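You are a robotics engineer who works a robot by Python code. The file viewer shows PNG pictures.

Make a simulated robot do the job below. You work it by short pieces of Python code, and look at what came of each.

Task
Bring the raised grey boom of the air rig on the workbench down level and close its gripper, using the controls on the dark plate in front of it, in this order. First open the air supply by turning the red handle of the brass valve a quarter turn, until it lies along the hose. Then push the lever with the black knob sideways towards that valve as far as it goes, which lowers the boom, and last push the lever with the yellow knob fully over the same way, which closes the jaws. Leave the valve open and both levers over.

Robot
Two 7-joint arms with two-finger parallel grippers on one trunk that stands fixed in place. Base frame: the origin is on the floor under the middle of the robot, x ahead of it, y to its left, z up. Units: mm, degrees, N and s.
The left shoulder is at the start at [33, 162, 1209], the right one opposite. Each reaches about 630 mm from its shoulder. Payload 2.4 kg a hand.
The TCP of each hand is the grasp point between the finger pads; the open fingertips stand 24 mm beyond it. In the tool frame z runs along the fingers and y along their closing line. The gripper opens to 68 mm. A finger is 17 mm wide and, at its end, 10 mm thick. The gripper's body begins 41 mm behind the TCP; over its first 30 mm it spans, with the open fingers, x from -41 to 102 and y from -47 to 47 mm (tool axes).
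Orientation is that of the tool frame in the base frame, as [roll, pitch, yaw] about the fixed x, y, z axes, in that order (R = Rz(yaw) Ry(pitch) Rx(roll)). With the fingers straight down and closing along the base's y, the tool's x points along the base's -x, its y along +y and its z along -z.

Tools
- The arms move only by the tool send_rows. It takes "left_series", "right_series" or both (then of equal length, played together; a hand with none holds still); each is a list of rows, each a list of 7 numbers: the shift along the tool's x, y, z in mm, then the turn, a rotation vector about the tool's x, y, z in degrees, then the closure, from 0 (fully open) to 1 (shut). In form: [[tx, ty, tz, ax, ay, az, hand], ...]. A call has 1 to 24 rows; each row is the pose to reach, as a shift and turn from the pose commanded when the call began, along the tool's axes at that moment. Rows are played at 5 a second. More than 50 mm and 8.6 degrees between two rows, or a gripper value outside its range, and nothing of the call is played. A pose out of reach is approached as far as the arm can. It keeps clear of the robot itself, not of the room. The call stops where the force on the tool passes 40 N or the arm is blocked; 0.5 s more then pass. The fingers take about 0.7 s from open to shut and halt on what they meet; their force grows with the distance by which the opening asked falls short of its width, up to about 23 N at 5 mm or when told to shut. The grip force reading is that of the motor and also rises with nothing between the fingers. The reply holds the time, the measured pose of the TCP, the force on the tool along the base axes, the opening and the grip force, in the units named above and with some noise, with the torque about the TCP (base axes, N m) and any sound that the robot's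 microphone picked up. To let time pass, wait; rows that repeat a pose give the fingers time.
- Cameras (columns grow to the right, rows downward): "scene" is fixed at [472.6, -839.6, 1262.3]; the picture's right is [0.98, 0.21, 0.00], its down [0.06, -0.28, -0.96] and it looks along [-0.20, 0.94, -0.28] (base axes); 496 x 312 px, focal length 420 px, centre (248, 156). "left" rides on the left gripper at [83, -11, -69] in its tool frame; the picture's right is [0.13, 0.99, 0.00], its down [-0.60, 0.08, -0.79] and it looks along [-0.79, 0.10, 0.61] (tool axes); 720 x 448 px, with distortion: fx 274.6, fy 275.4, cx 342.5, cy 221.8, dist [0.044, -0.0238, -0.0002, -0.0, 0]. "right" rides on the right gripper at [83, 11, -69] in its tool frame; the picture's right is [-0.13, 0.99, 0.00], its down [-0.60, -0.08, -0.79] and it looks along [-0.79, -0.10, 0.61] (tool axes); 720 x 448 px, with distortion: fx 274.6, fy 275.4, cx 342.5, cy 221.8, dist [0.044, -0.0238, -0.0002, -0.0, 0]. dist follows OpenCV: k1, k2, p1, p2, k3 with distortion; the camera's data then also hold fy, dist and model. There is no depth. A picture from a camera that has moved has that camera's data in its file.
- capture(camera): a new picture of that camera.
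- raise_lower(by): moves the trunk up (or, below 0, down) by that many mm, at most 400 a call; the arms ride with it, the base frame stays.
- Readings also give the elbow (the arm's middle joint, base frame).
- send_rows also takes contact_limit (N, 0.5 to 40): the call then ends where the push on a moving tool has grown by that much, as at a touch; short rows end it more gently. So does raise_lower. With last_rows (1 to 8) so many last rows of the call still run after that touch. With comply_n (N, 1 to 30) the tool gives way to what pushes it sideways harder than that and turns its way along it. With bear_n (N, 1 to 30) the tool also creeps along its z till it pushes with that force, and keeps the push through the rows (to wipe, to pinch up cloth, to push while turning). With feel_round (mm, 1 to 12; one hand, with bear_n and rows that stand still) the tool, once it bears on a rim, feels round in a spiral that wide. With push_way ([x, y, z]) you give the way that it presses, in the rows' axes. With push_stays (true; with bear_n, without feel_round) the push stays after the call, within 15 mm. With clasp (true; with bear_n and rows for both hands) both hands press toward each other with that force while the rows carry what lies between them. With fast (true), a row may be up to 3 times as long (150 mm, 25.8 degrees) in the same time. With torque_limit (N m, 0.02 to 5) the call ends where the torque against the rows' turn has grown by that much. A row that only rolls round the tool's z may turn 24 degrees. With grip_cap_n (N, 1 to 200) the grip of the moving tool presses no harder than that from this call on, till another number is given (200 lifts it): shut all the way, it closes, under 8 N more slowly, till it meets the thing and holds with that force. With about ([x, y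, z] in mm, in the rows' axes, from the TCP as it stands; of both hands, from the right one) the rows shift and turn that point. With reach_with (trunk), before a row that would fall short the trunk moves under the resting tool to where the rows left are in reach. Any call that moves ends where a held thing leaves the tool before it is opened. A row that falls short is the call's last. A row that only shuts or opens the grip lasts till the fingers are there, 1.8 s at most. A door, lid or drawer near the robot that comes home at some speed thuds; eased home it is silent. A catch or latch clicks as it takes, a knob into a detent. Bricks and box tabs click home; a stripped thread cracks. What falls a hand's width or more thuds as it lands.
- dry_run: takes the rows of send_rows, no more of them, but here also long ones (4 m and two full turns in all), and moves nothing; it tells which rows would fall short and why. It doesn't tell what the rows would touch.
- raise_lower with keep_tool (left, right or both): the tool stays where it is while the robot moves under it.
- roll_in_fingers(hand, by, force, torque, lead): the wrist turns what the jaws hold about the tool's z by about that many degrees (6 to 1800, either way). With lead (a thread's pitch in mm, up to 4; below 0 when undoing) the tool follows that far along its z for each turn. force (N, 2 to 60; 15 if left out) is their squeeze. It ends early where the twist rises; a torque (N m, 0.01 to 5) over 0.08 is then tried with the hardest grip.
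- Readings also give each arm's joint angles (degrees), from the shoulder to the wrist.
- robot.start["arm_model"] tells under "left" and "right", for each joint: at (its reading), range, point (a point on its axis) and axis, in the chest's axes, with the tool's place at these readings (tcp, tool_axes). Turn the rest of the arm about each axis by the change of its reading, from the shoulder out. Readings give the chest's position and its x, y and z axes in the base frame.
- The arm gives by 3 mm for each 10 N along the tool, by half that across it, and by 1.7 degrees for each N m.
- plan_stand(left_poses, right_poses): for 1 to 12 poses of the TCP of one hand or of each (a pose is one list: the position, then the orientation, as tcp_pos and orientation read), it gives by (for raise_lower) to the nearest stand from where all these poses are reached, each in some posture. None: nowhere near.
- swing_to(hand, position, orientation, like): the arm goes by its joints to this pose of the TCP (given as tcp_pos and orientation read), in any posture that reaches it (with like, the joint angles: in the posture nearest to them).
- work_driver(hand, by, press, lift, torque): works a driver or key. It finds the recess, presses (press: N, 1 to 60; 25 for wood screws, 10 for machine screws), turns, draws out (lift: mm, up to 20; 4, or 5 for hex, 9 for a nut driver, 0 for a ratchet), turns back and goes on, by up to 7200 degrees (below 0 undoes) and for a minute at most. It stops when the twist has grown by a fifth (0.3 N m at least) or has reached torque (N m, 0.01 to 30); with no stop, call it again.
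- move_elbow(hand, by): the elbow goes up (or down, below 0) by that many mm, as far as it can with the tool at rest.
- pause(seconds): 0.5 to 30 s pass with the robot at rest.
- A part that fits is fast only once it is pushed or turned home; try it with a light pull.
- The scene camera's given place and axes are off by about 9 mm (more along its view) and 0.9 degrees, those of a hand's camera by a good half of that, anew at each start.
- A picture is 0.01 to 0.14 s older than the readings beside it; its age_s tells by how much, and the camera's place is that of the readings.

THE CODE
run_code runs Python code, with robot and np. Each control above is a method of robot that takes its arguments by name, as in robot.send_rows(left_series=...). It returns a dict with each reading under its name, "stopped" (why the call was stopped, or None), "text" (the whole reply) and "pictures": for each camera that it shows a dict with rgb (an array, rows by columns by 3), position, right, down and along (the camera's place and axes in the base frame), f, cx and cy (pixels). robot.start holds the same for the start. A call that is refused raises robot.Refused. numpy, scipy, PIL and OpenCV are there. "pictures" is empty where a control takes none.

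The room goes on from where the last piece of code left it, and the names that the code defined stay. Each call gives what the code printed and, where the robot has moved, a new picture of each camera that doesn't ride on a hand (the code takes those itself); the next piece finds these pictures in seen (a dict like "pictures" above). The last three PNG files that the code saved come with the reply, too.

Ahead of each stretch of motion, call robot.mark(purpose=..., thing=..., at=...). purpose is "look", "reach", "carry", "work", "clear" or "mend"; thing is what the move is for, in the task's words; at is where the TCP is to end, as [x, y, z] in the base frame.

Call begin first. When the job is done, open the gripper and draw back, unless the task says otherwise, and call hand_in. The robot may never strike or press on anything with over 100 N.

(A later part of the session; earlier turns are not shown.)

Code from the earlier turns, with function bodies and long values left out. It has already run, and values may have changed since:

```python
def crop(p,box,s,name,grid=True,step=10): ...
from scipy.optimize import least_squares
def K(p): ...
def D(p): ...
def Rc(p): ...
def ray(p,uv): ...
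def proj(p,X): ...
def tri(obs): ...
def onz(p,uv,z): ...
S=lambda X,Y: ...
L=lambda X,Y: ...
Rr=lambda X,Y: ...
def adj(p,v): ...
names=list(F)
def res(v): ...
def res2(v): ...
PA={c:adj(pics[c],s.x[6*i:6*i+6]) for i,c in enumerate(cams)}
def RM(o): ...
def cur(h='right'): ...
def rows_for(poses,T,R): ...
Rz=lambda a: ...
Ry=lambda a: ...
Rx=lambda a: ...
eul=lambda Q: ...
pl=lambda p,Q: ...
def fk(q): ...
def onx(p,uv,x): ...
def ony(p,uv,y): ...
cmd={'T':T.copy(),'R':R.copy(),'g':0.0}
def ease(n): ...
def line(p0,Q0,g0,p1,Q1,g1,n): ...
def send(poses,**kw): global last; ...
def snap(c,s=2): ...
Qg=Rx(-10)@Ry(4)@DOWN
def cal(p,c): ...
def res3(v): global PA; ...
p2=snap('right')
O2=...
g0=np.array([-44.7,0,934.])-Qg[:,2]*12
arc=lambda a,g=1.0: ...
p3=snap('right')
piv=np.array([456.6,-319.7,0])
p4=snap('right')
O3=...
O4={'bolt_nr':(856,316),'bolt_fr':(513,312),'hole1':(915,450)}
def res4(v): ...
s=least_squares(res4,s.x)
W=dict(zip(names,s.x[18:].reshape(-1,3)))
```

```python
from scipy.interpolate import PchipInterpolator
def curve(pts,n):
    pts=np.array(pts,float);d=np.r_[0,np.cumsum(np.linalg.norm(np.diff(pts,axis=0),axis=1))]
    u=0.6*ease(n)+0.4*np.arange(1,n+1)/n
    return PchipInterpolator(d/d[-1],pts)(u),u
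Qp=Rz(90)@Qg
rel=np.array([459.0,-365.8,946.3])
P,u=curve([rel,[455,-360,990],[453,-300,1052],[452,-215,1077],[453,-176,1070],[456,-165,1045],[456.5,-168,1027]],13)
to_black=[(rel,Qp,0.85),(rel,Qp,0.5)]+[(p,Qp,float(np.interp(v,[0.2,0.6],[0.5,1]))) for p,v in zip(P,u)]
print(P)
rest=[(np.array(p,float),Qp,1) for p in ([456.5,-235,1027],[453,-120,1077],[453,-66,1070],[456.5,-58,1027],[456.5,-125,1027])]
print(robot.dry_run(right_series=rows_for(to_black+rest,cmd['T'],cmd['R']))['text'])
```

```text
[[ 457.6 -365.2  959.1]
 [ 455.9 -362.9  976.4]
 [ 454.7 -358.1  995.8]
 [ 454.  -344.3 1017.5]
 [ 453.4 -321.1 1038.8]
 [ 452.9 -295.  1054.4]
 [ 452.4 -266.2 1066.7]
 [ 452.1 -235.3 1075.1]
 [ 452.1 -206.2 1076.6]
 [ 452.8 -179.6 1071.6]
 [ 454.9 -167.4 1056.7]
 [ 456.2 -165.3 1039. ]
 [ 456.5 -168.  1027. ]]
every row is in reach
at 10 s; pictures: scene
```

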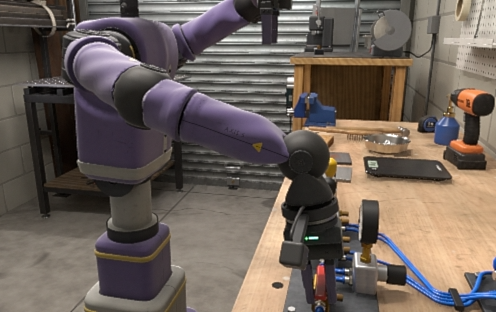

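```python
P,u=curve([rel,[455,-361,990],[453,-300,1053],[452,-215,1079],[453,-173,1072],[456,-162,1046],[456.5,-166,1027]],13)
robot.mark(purpose='clear',thing='red handle of the brass valve',at=[float(v) for v in rel])
import io,contextlib
with contextlib.redirect_stdout(io.StringIO()):
    r=send([(rel,Qp,0.8),(rel,Qp,0.52)])
print(r['stopped'],r['right_opening'],r['right_force'])
if not r['stopped'] and r['right_opening']>26:
    robot.mark(purpose='reach',thing='lever with the black knob',at=[float(v) for v in P[-1]])
    send([(p,Qp,float(np.interp(v,[0.2,0.6],[0.52,1]))) for p,v in zip(P,u)])
p5=snap('right');s5=snap('scene',3);l5=snap('left')
```

```text
None 32.7 [0.1, -0.7, -0.5]
t: 14.2
left_tcp_pos: [328.7, 5.9, 1257.0]
left_orientation: [179.9, -0.1, -180.0]
left_force: [0.5, 0.5, 0.2]
left_ft_torque: [-0.01, -0.03, 0.0]
left_opening: 68.1
left_grip_force: 0.1
left_joint angles: [119.3, 12.3, -73.9, 77.9, 112.5, -115.1, 74.3]
left_elbow: [244.7, 190.1, 1323.0]
right_tcp_pos: [457.7, -163.5, 1029.6]
right_orientation: [-169.7, -4.2, -90.8]
right_force: [1.1, -0.9, -0.8]
right_ft_torque: [0.01, 0.02, 0.0]
right_opening: 0.0
right_grip_force: 18.5
right_joint angles: [99.1, 35.3, -103.9, 79.3, 86.2, -76.2, -44.5]
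right_elbow: [244.4, -279.0, 1227.5]
right joints allow a turn about the tool's z of: [220.0, -120.0]
trunk travel left (down, up): [-423.0, 427.0]
chest position: [19.9, -2.7, 1210.7]
chest axes: [[0.9982, 0.0001, -0.0591], [0.0, 1.0, 0.001], [0.0591, -0.001, 0.9982]]
at 14 s; pictures: scene, right.png, scene.png, left.png
```

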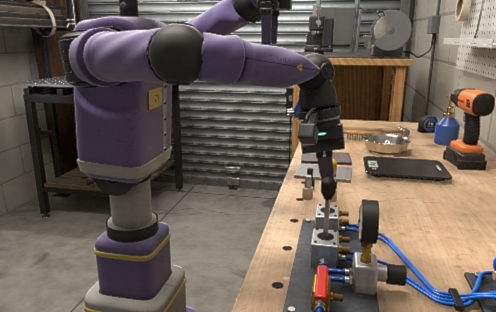

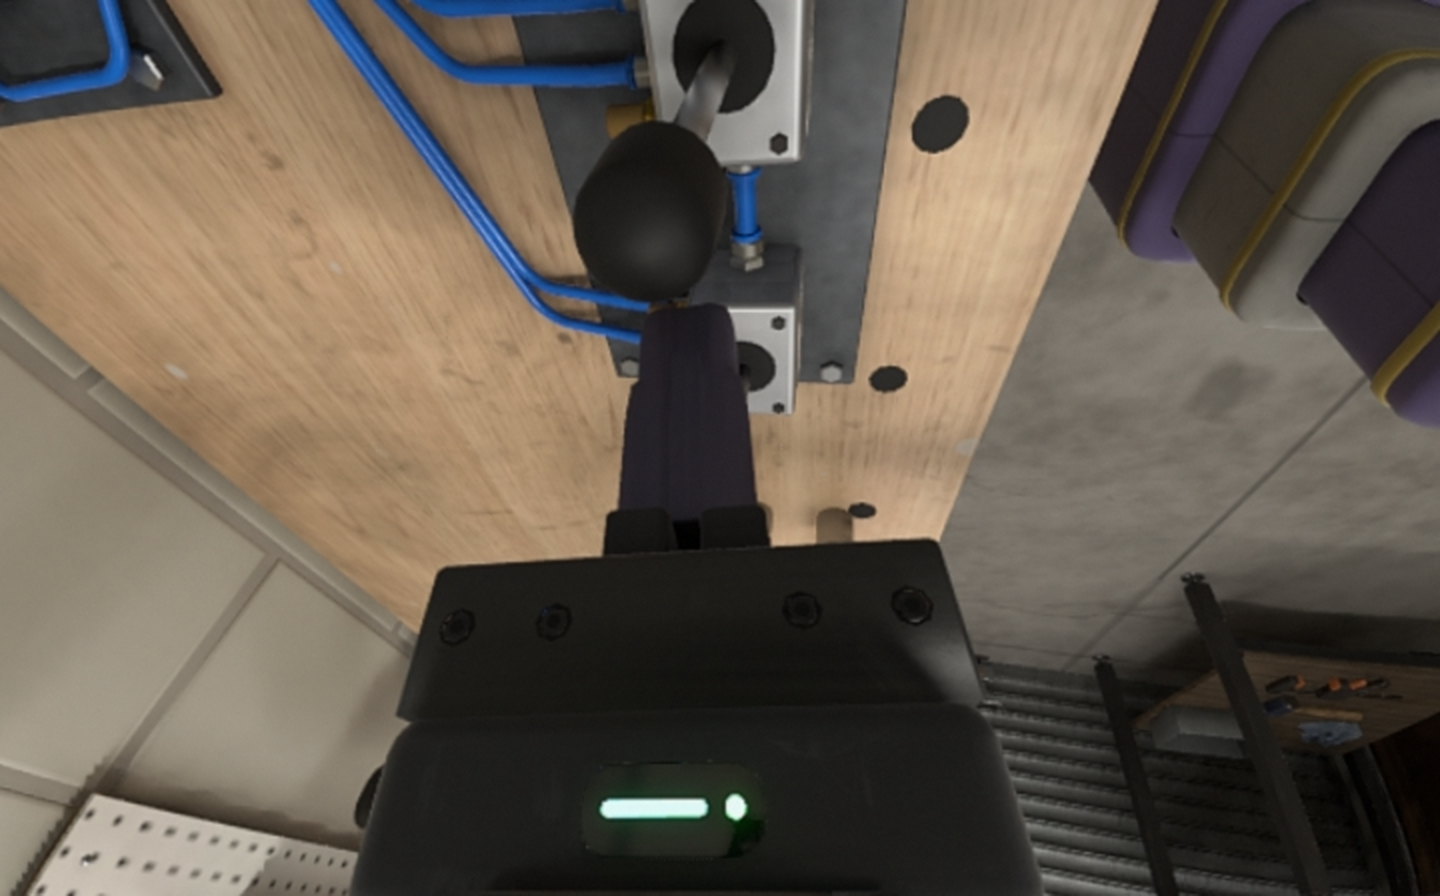

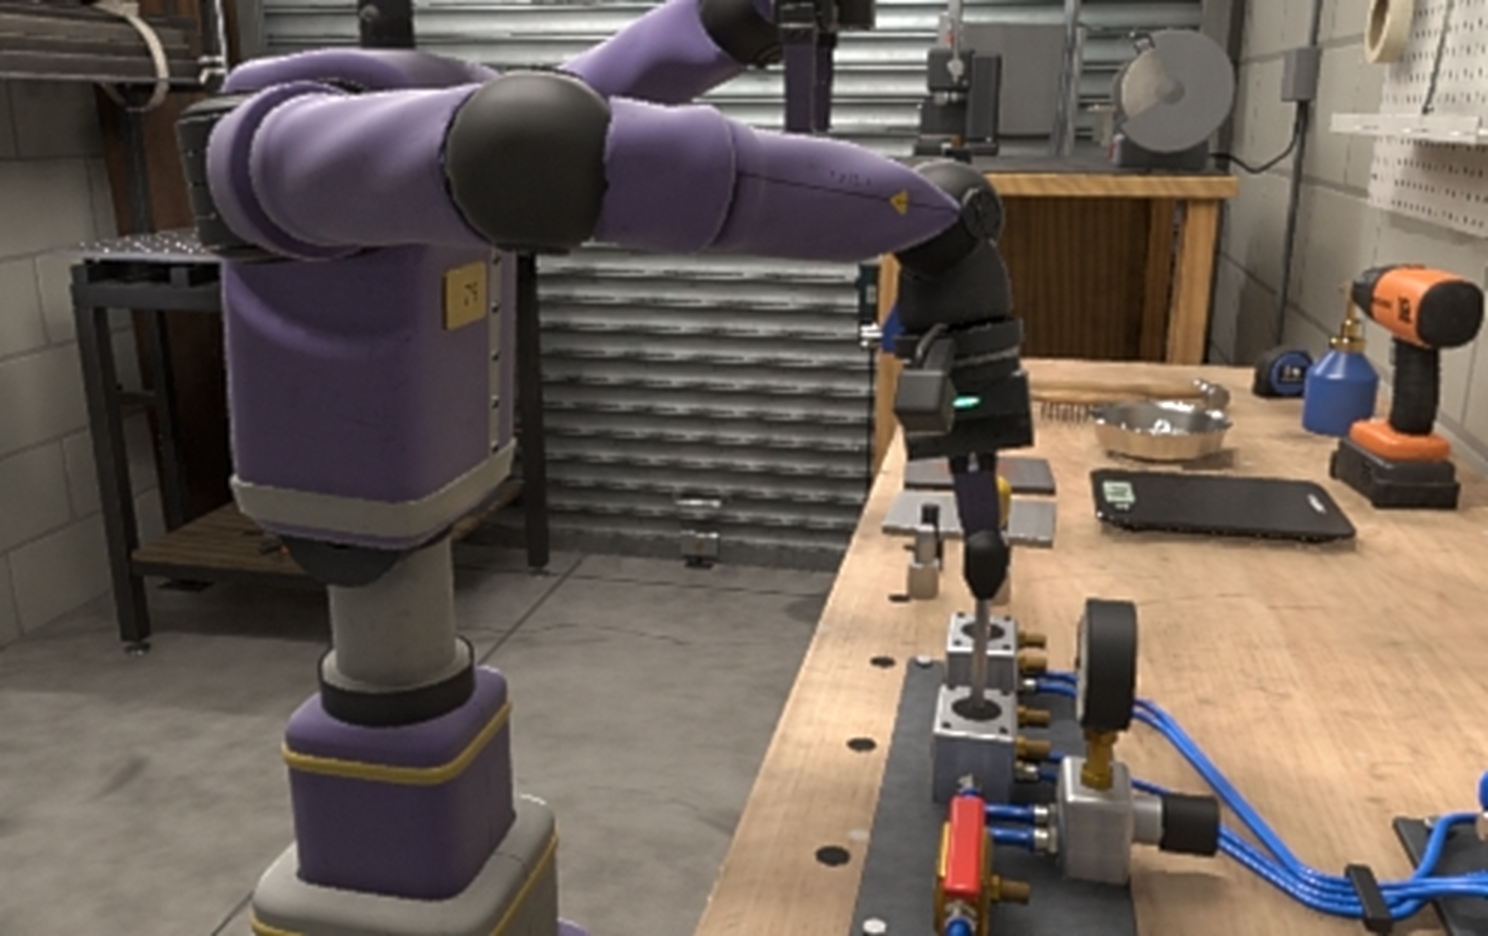

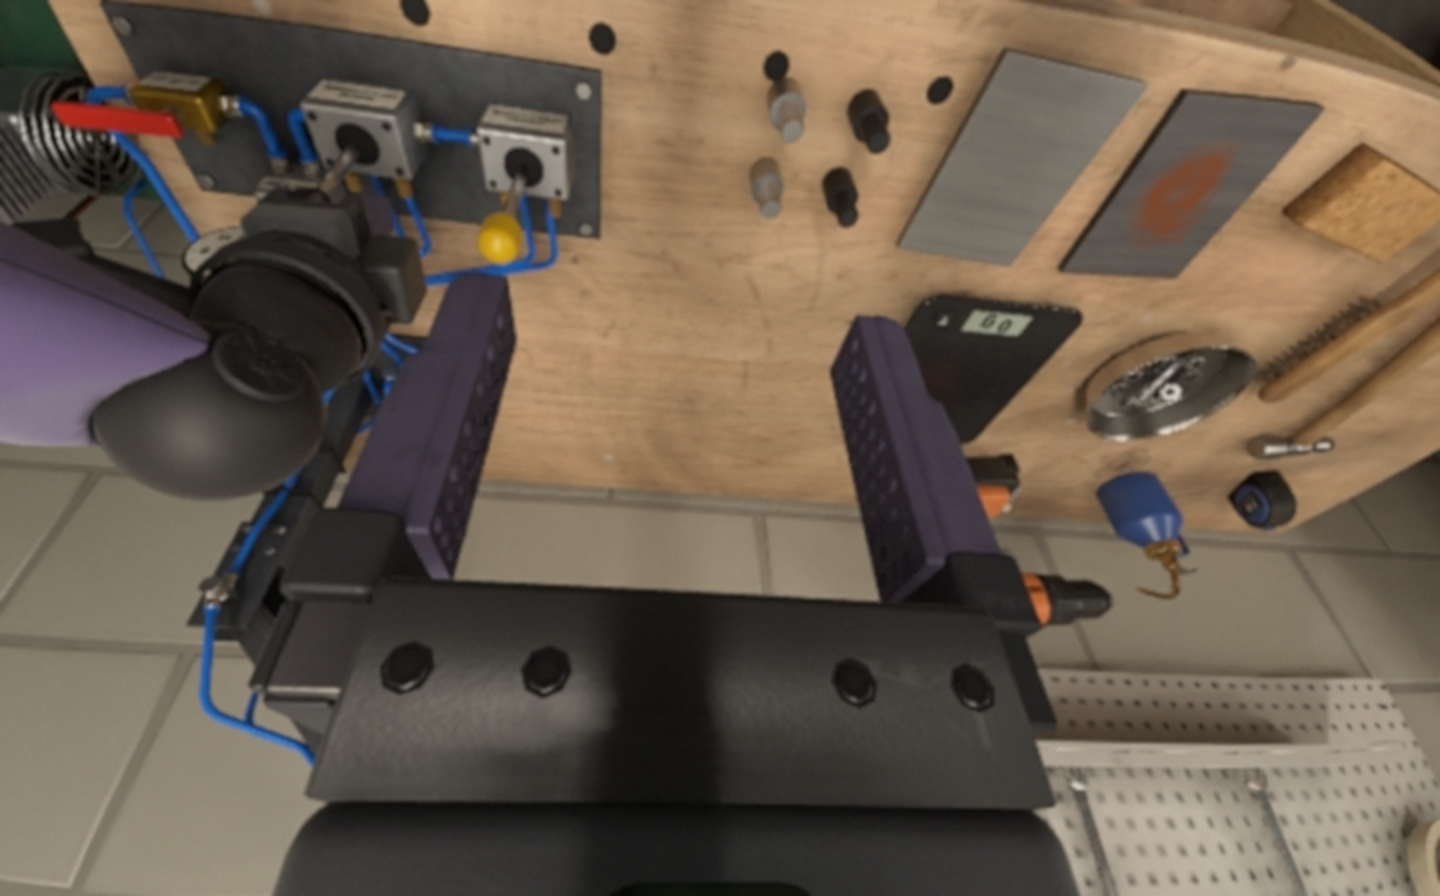

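```python
c5=cal(p5,'right');kb=onz(c5,np.array([648,222])/2-.5,1020);print(kb,onz(c5,np.array([723,50])/2-.5,930))
cmd['T'],cmd['R']=cur()
Qp=cmd['R']
assert abs(kb[0]-459.5)<4
xk=457.2
ys=np.linspace(-168,-243,16)
robot.mark(purpose='work',thing='lever with the black knob',at=[xk,-225,1024])
send([(np.array([xk,y,np.interp(-y,[168,195,243],[1028,1027,1021])]),Qp,1.0) for y in ys],contact_limit=12)
p6=snap('right');s6=snap('scene',3);l6=snap('left')
```

```text
[ 460.2 -198.1 1020. ] [ 460.2 -198.4  930. ]
t: 17.2
left_tcp_pos: [327.0, 7.3, 1257.6]
left_orientation: [180.0, -0.1, 179.9]
left_force: [-0.3, 0.1, -0.2]
left_ft_torque: [0.0, 0.01, 0.0]
left_opening: 68.1
left_grip_force: 0.1
left_joint angles: [119.3, 12.2, -73.9, 77.7, 112.5, -115.0, 74.2]
left_elbow: [245.1, 189.7, 1323.6]
right_tcp_pos: [454.7, -212.2, 1023.6]
right_orientation: [-170.0, -3.1, -90.3]
right_force: [-0.2, 5.8, -1.3]
right_ft_torque: [0.18, -0.01, 0.05]
right_opening: 0.0
right_grip_force: 18.0
right_joint angles: [97.6, 43.0, -102.5, 78.4, 86.4, -74.8, -53.5]
right_elbow: [227.4, -307.7, 1218.4]
right joints allow a turn about the tool's z of: [220.0, -110.0]
trunk travel left (down, up): [-423.0, 426.0]
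chest position: [19.8, 0.4, 1210.6]
chest axes: [[0.9982, -0.0002, -0.0594], [0.0001, 1.0, -0.0007], [0.0594, 0.0007, 0.9982]]
heard: click
stopped in row 13 (right hand): the force on the tool changed by as much as was asked; the commanded pose now lies on the row's line, as far along as the tool got
at 19 s; pictures: scene, right.png, scene.png, left.png
```

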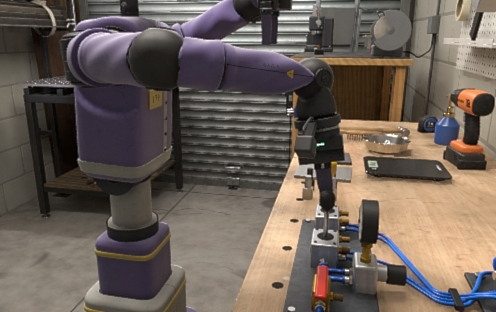

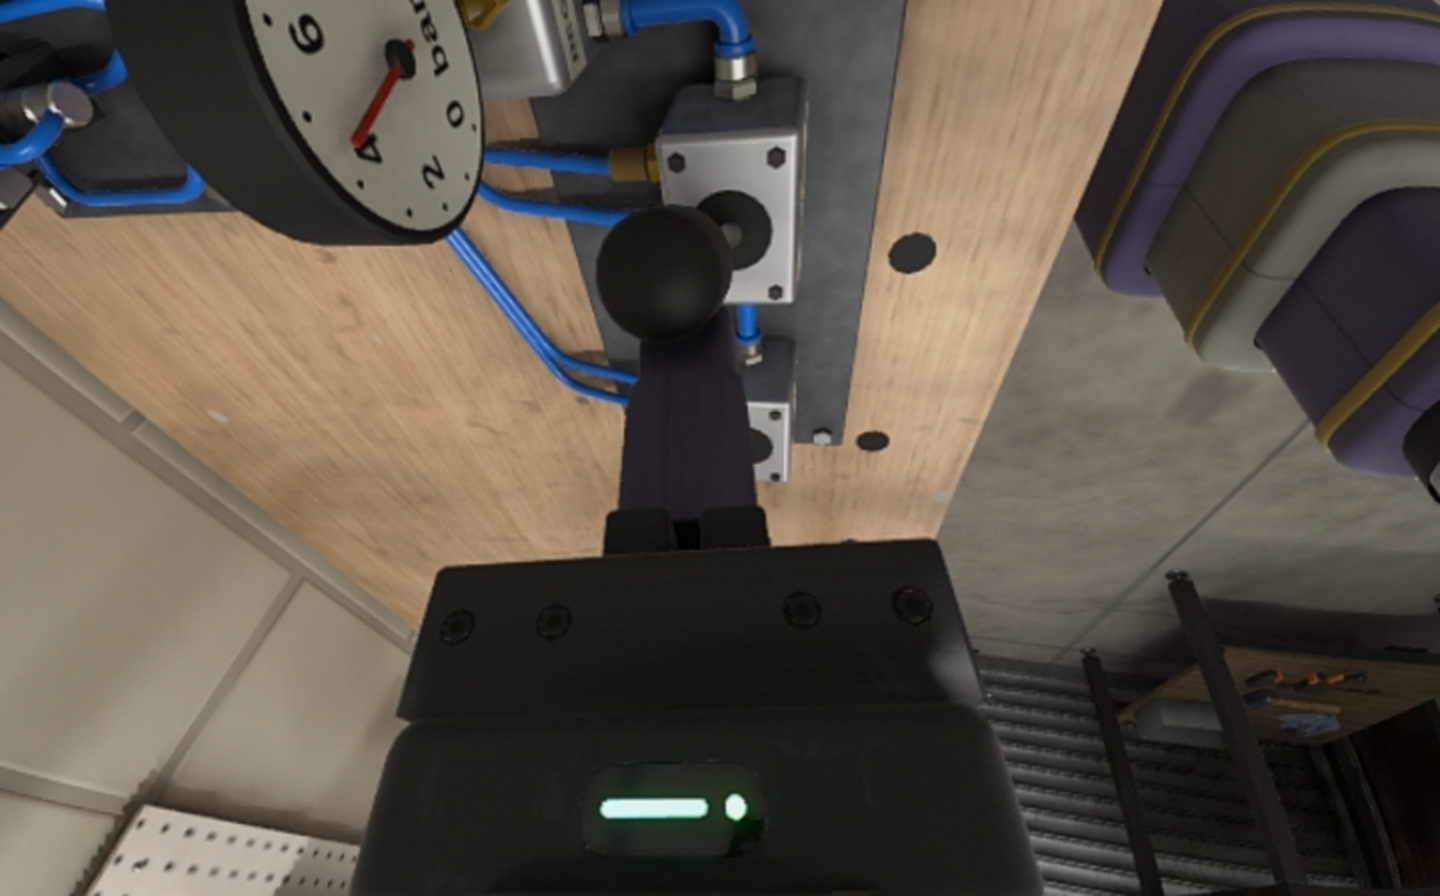

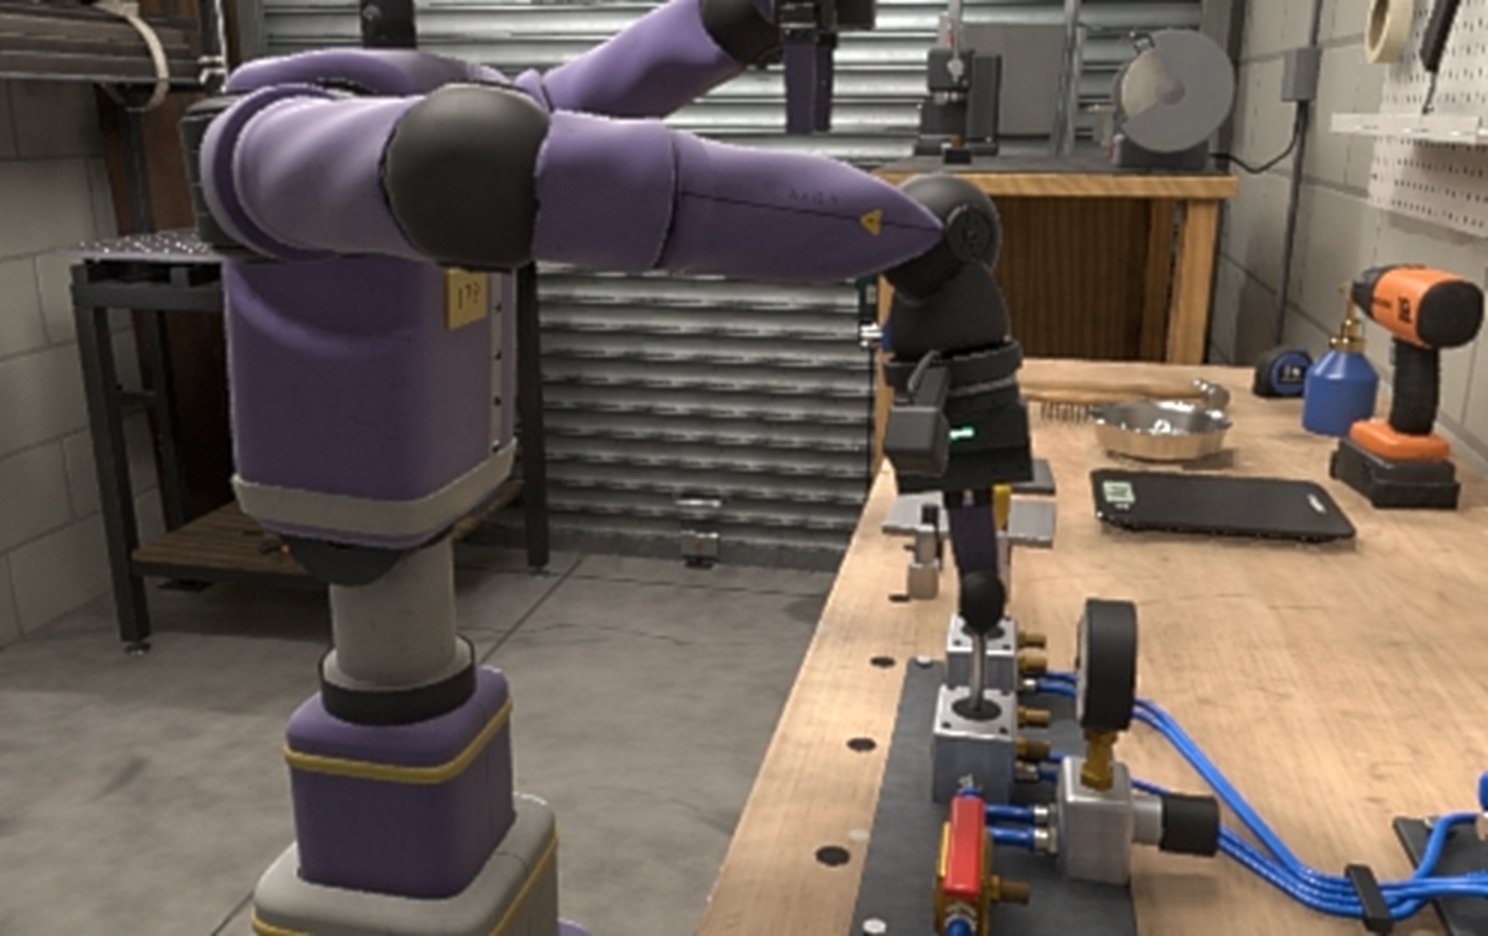

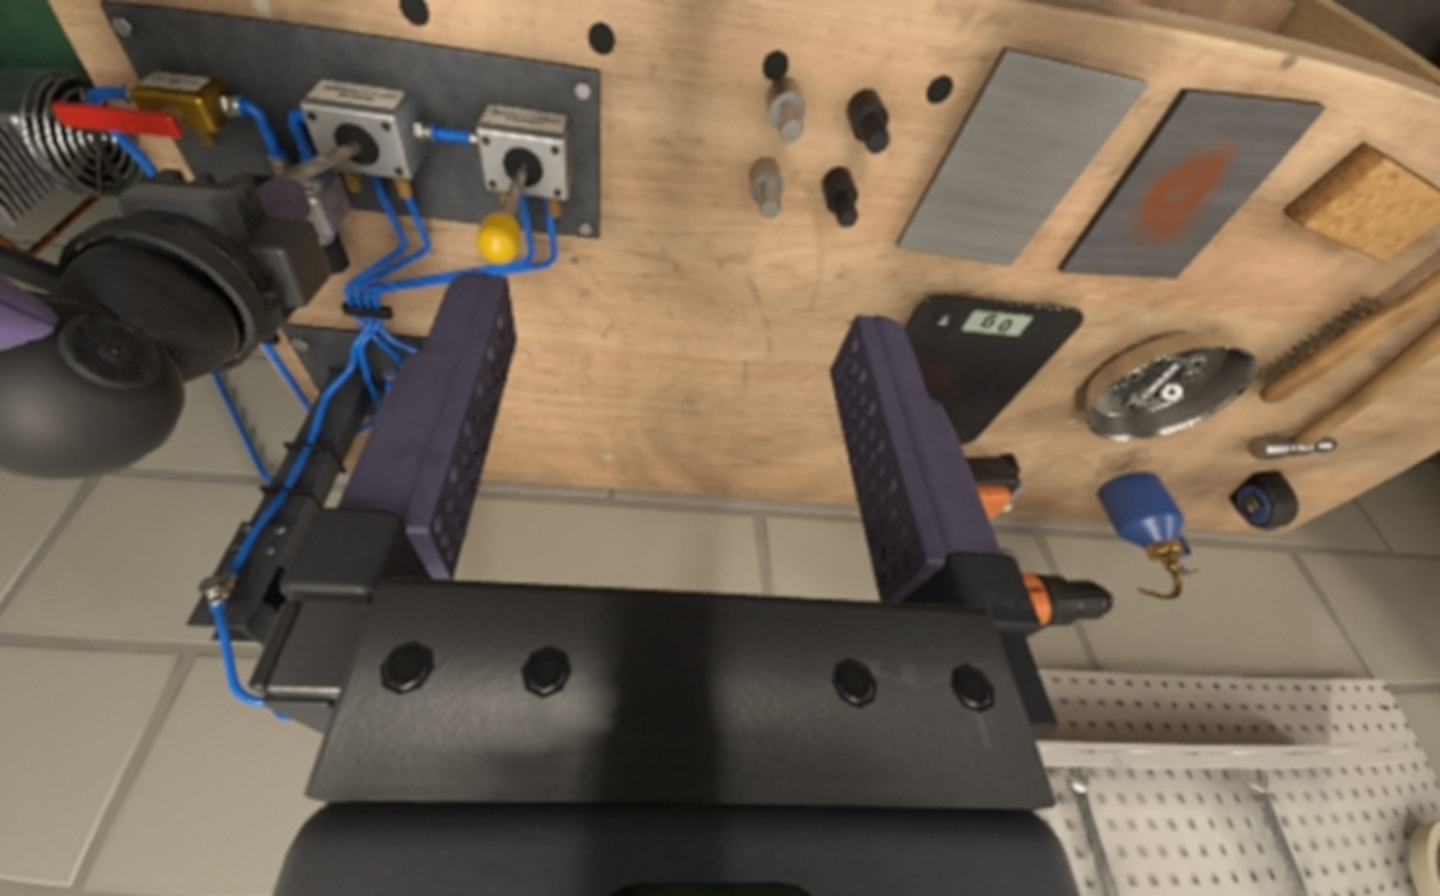

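```python
c6=cal(p6,'right')
kb2,e=tri([(c6,np.array([664,273])/2-.5),(PA['scene'],np.array([982,594])/3-.5)]);print(kb2,e)
print('tilt',np.degrees(np.arctan2(-199.5-kb2[1],kb2[2]-928)))
cmd['R']=Qp; cmd['T']=np.array([456.5,-213.5,1023.5])
P,u=curve([cmd['T'],[456,-185,1034],[454,-140,1067],[453,-98,1078],[454,-64,1070],[456.5,-54,1046],[458,-57,1028]],10)
print(P)
print(robot.dry_run(right_series=rows_for([(p,Qp,1.0) for p in P],cmd['T'],cmd['R']))['text'])
s7=snap('scene',3);l7=snap('left')
```

```text
[ 459.6 -237.1 1012.4] [array([ 1.8, -0.7]), array([ 0.4, -0.1])]
tilt 24.00988223025681
[[ 456.4 -202.4 1026.9]
 [ 456.  -186.5 1033.3]
 [ 455.3 -168.2 1045.9]
 [ 454.3 -148.  1062.8]
 [ 453.4 -122.8 1073.3]
 [ 453.   -95.4 1077.9]
 [ 453.7  -68.5 1072.4]
 [ 455.4  -56.1 1057. ]
 [ 457.1  -54.3 1039.4]
 [ 458.   -57.  1028. ]]
every row is in reach
at 22 s; pictures: scene, scene.png, left.png
```

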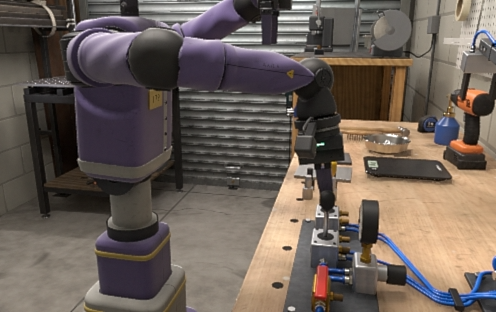

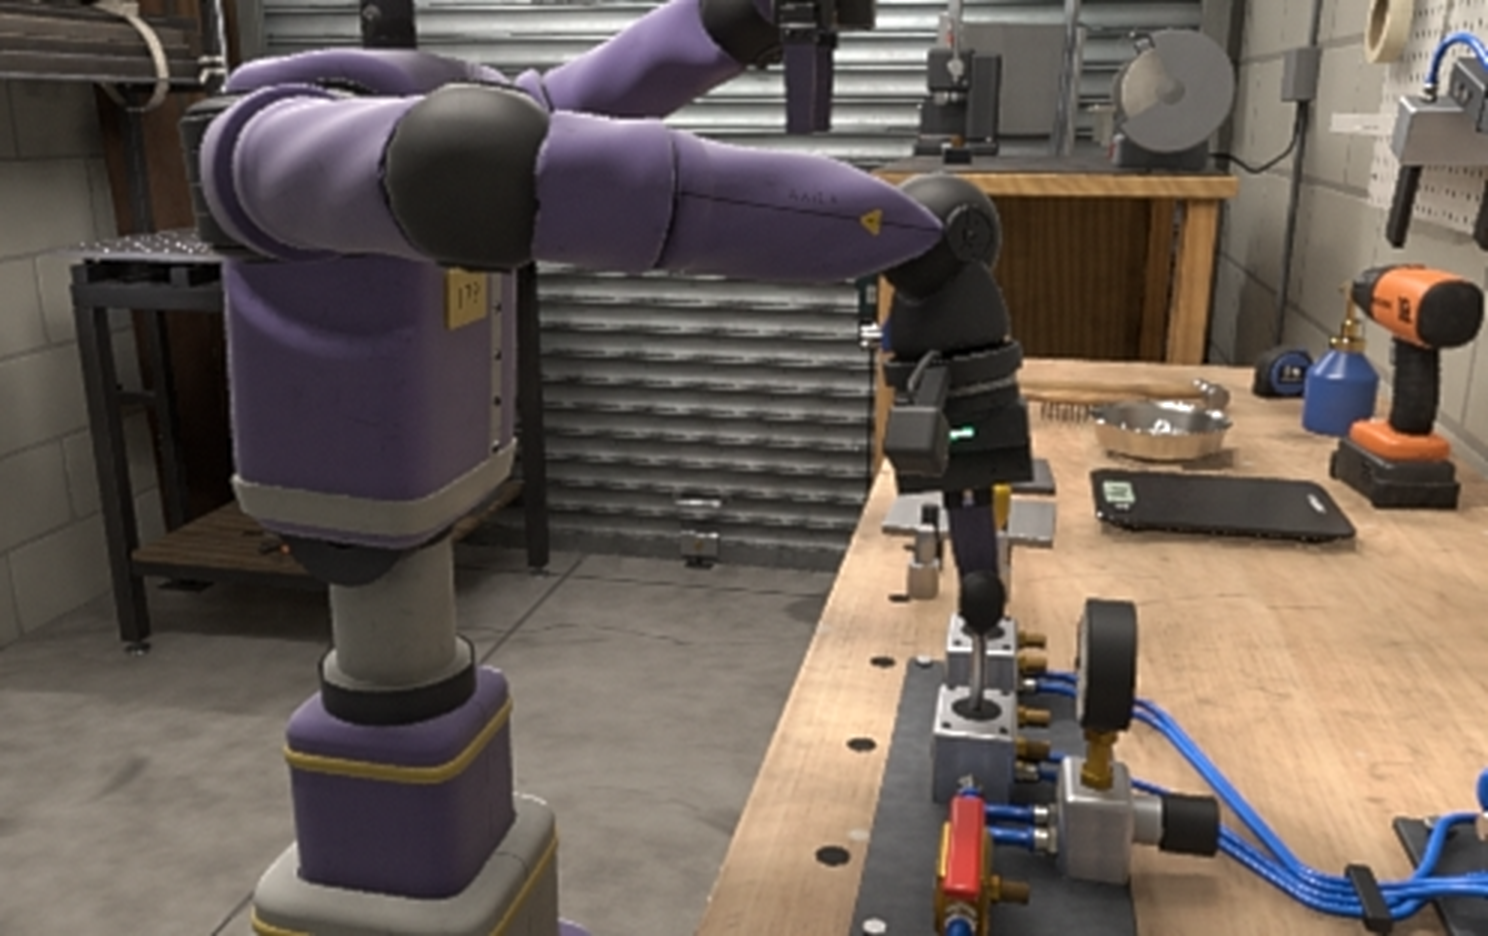

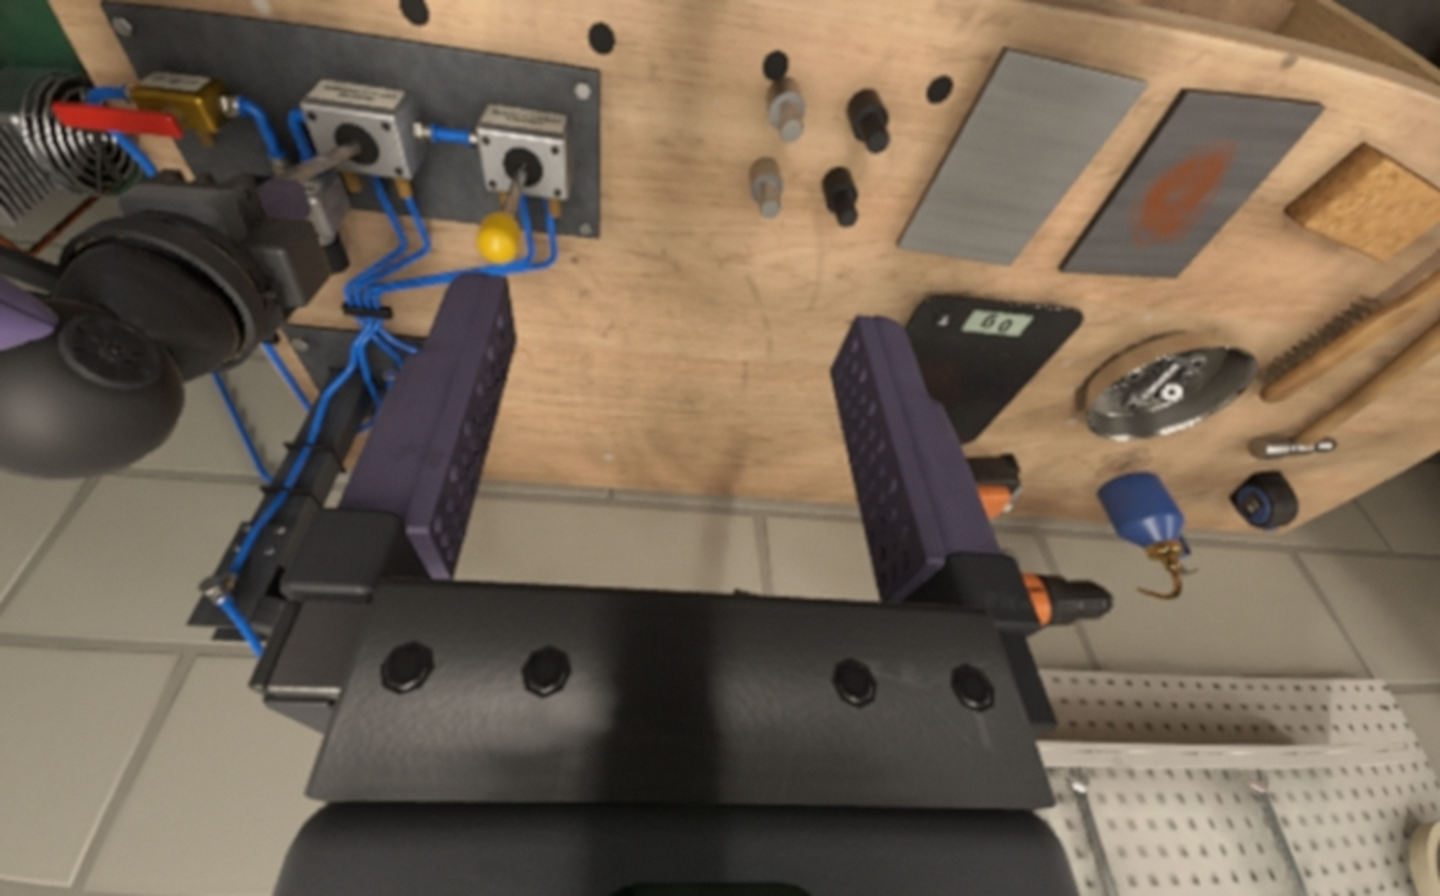

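```python
robot.mark(purpose='reach',thing='lever with the yellow knob',at=[float(v) for v in P[-1]])
send([(p,Qp,1.0) for p in P])
p8=snap('right');s8=snap('scene',3);l8=snap('left')
```

```text
t: 25.2
left_tcp_pos: [326.9, 6.8, 1257.6]
left_orientation: [179.9, -0.1, -180.0]
left_force: [0.5, 0.6, 0.2]
left_ft_torque: [0.01, -0.01, -0.01]
left_opening: 68.1
left_grip_force: 0.0
left_joint angles: [119.4, 12.3, -73.8, 77.8, 112.5, -115.1, 74.3]
left_elbow: [243.0, 189.8, 1319.9]
right_tcp_pos: [457.8, -60.3, 1027.8]
right_orientation: [-169.8, -4.2, -90.8]
right_force: [-0.4, -0.3, 0.5]
right_ft_torque: [-0.02, -0.01, 0.0]
right_opening: 0.0
right_grip_force: 18.0
right_joint angles: [97.3, 16.8, -101.3, 70.7, 86.0, -79.1, -34.7]
right_elbow: [270.0, -204.3, 1218.7]
right joints allow a turn about the tool's z of: [210.0, -130.0]
trunk travel left (down, up): [-423.0, 426.0]
chest position: [20.9, -1.2, 1210.4]
chest axes: [[0.9982, 0.0, -0.0595], [0.0, 1.0, 0.0003], [0.0595, -0.0003, 0.9982]]
at 25 s; pictures: scene, right.png, scene.png, left.png
```

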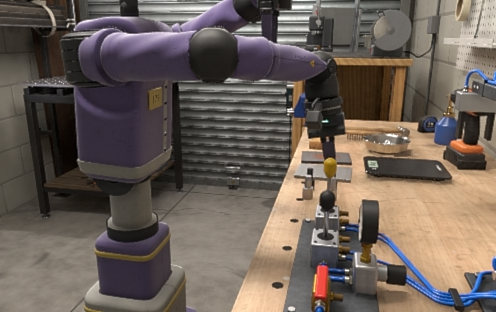

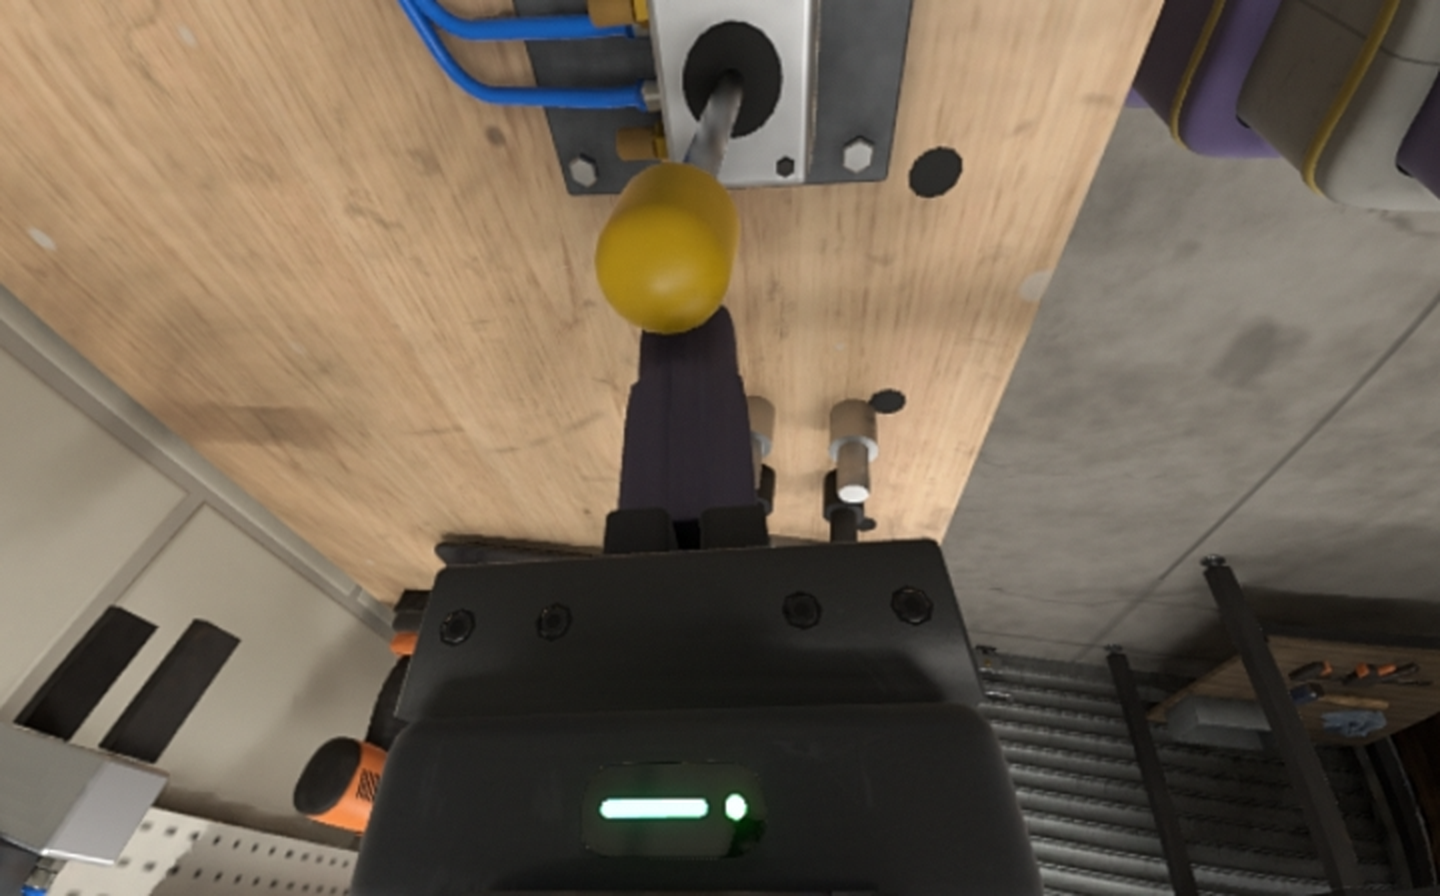

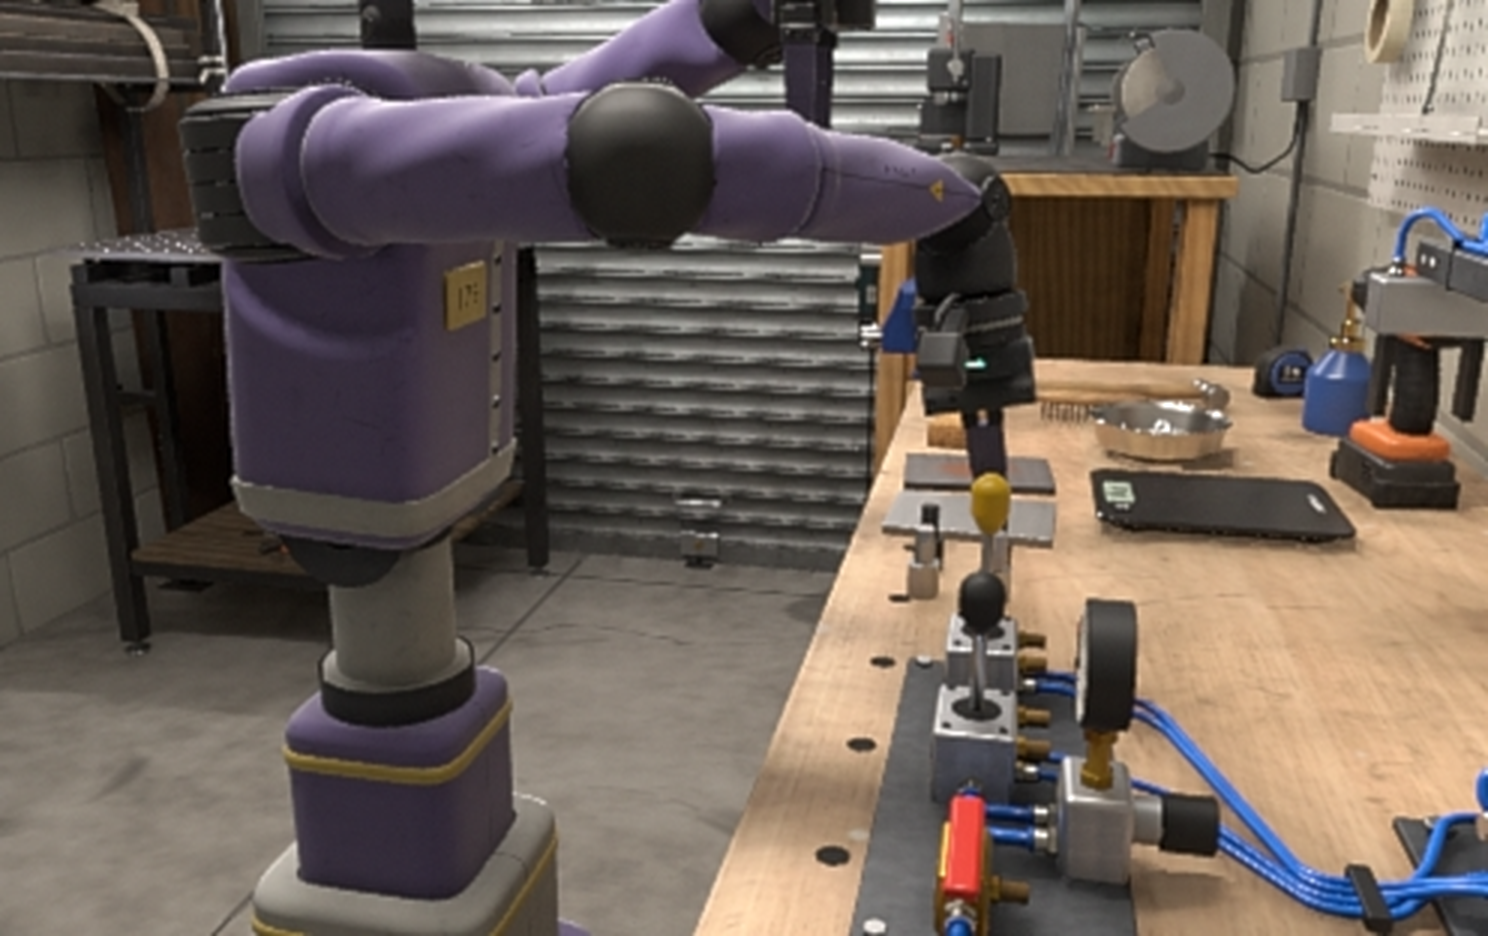

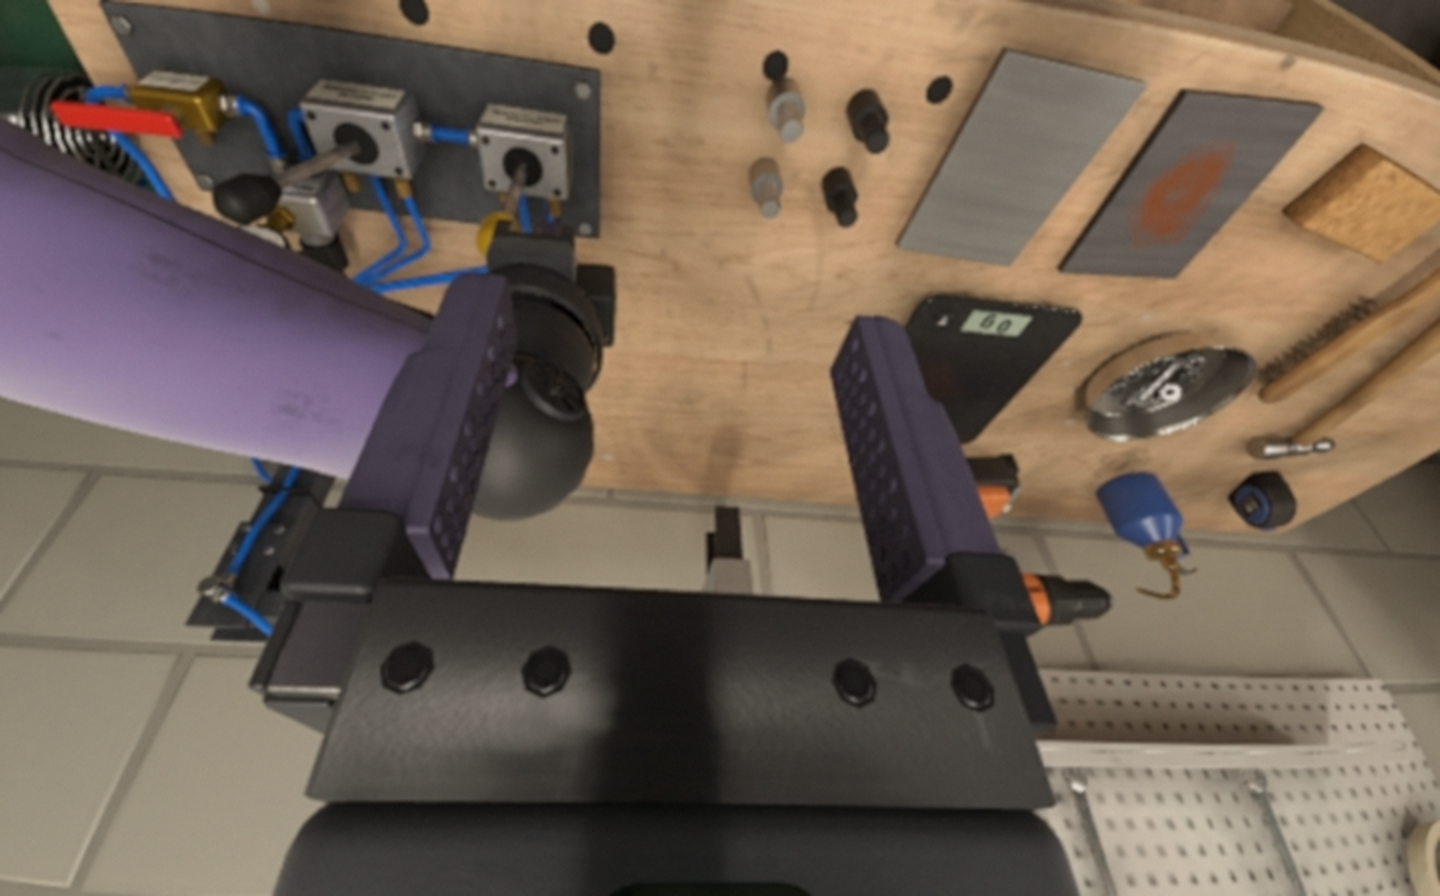

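```python
p9=robot.capture(camera='right')['pictures']['right']
def jawc(p):
    g=p['rgb'][290:385,0:135].astype(float).mean(2);m_=g<70;yy,xx=np.nonzero(m_);return xx.mean(),yy.mean(),m_.sum()
print(jawc(p8),jawc(p9))
c8=cal(p9,'right');cl=cal(l8,'left')
tip,e=tri([(c8,np.array([216,630])/2-.5),(cl,np.array([727,508])/2-.5),(PA['scene'],np.array([1378,414])/3-.5)]);print('jaw tip',tip,e)
for a,b in (((195,620),(100,746)),((240,640),(155,762))):
    A,B=onx(c8,np.array(a)/2-.5,tip[0]),onx(c8,np.array(b)/2-.5,tip[0]);print(A,B,'from vertical',np.degrees(np.arctan2(B[1]-A[1],B[2]-A[2])))
print('yellow',onz(c8,np.array([665,260])/2-.5,1022))
```

```text
(np.float64(63.98343634116193), np.float64(51.640049443757725), np.int64(4045)) (np.float64(63.994348894348896), np.float64(51.70786240786241), np.int64(4070))
jaw tip [ 721.   102.  1038.9] [array([-2.6,  1.3]), array([ 0.4, -0.3]), array([-0.3,  0.6])]
[ 721.    90.4 1037.5] [ 721.    90.8 1094.1] from vertical 0.3539457037740936
[ 721.   119.2 1035.6] [ 721.   119.5 1093.6] from vertical 0.26781677788209274
yellow [ 459.8  -90.5 1022. ]
at 25 s; pictures: none, as the robot has not moved
```

```python
cmd['T']=cur()[0]
xk=457.8
ys=np.linspace(-64,-129,14)
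robot.mark(purpose='work',thing='lever with the yellow knob',at=[xk,-104,1024])
send([(np.array([xk,y,np.interp(-y,[60,86,134],[1028,1027,1021])]),Qp,1.0) for y in ys],contact_limit=12)
p10=snap('right');s10=snap('scene',3)
```

```text
t: 28.1
left_tcp_pos: [328.6, 7.9, 1256.2]
left_orientation: [180.0, -0.1, -180.0]
left_force: [-0.3, -0.1, -0.5]
left_ft_torque: [0.01, 0.02, 0.0]
left_opening: 68.1
left_grip_force: 0.1
left_joint angles: [119.4, 12.0, -73.8, 77.5, 112.5, -115.1, 74.2]
left_elbow: [244.1, 190.1, 1322.5]
right_tcp_pos: [457.6, -102.5, 1023.5]
right_orientation: [-170.0, -3.3, -90.4]
right_force: [-0.5, 8.6, -0.9]
right_ft_torque: [0.17, 0.05, 0.01]
right_opening: 0.0
right_grip_force: 18.1
right_joint angles: [96.5, 25.8, -100.6, 75.6, 85.1, -77.8, -39.0]
right_elbow: [260.2, -242.5, 1215.0]
right joints allow a turn about the tool's z of: [210.0, -130.0]
trunk travel left (down, up): [-423.0, 426.0]
chest position: [20.0, 2.5, 1211.1]
chest axes: [[0.9982, -0.0001, -0.0593], [0.0, 1.0, -0.0018], [0.0593, 0.0018, 0.9982]]
heard: click
stopped in row 12 (right hand): the force on the tool changed by as much as was asked; the commanded pose now lies on the row's line, as far along as the tool got
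at 28 s; pictures: scene, right.png, scene.png
```

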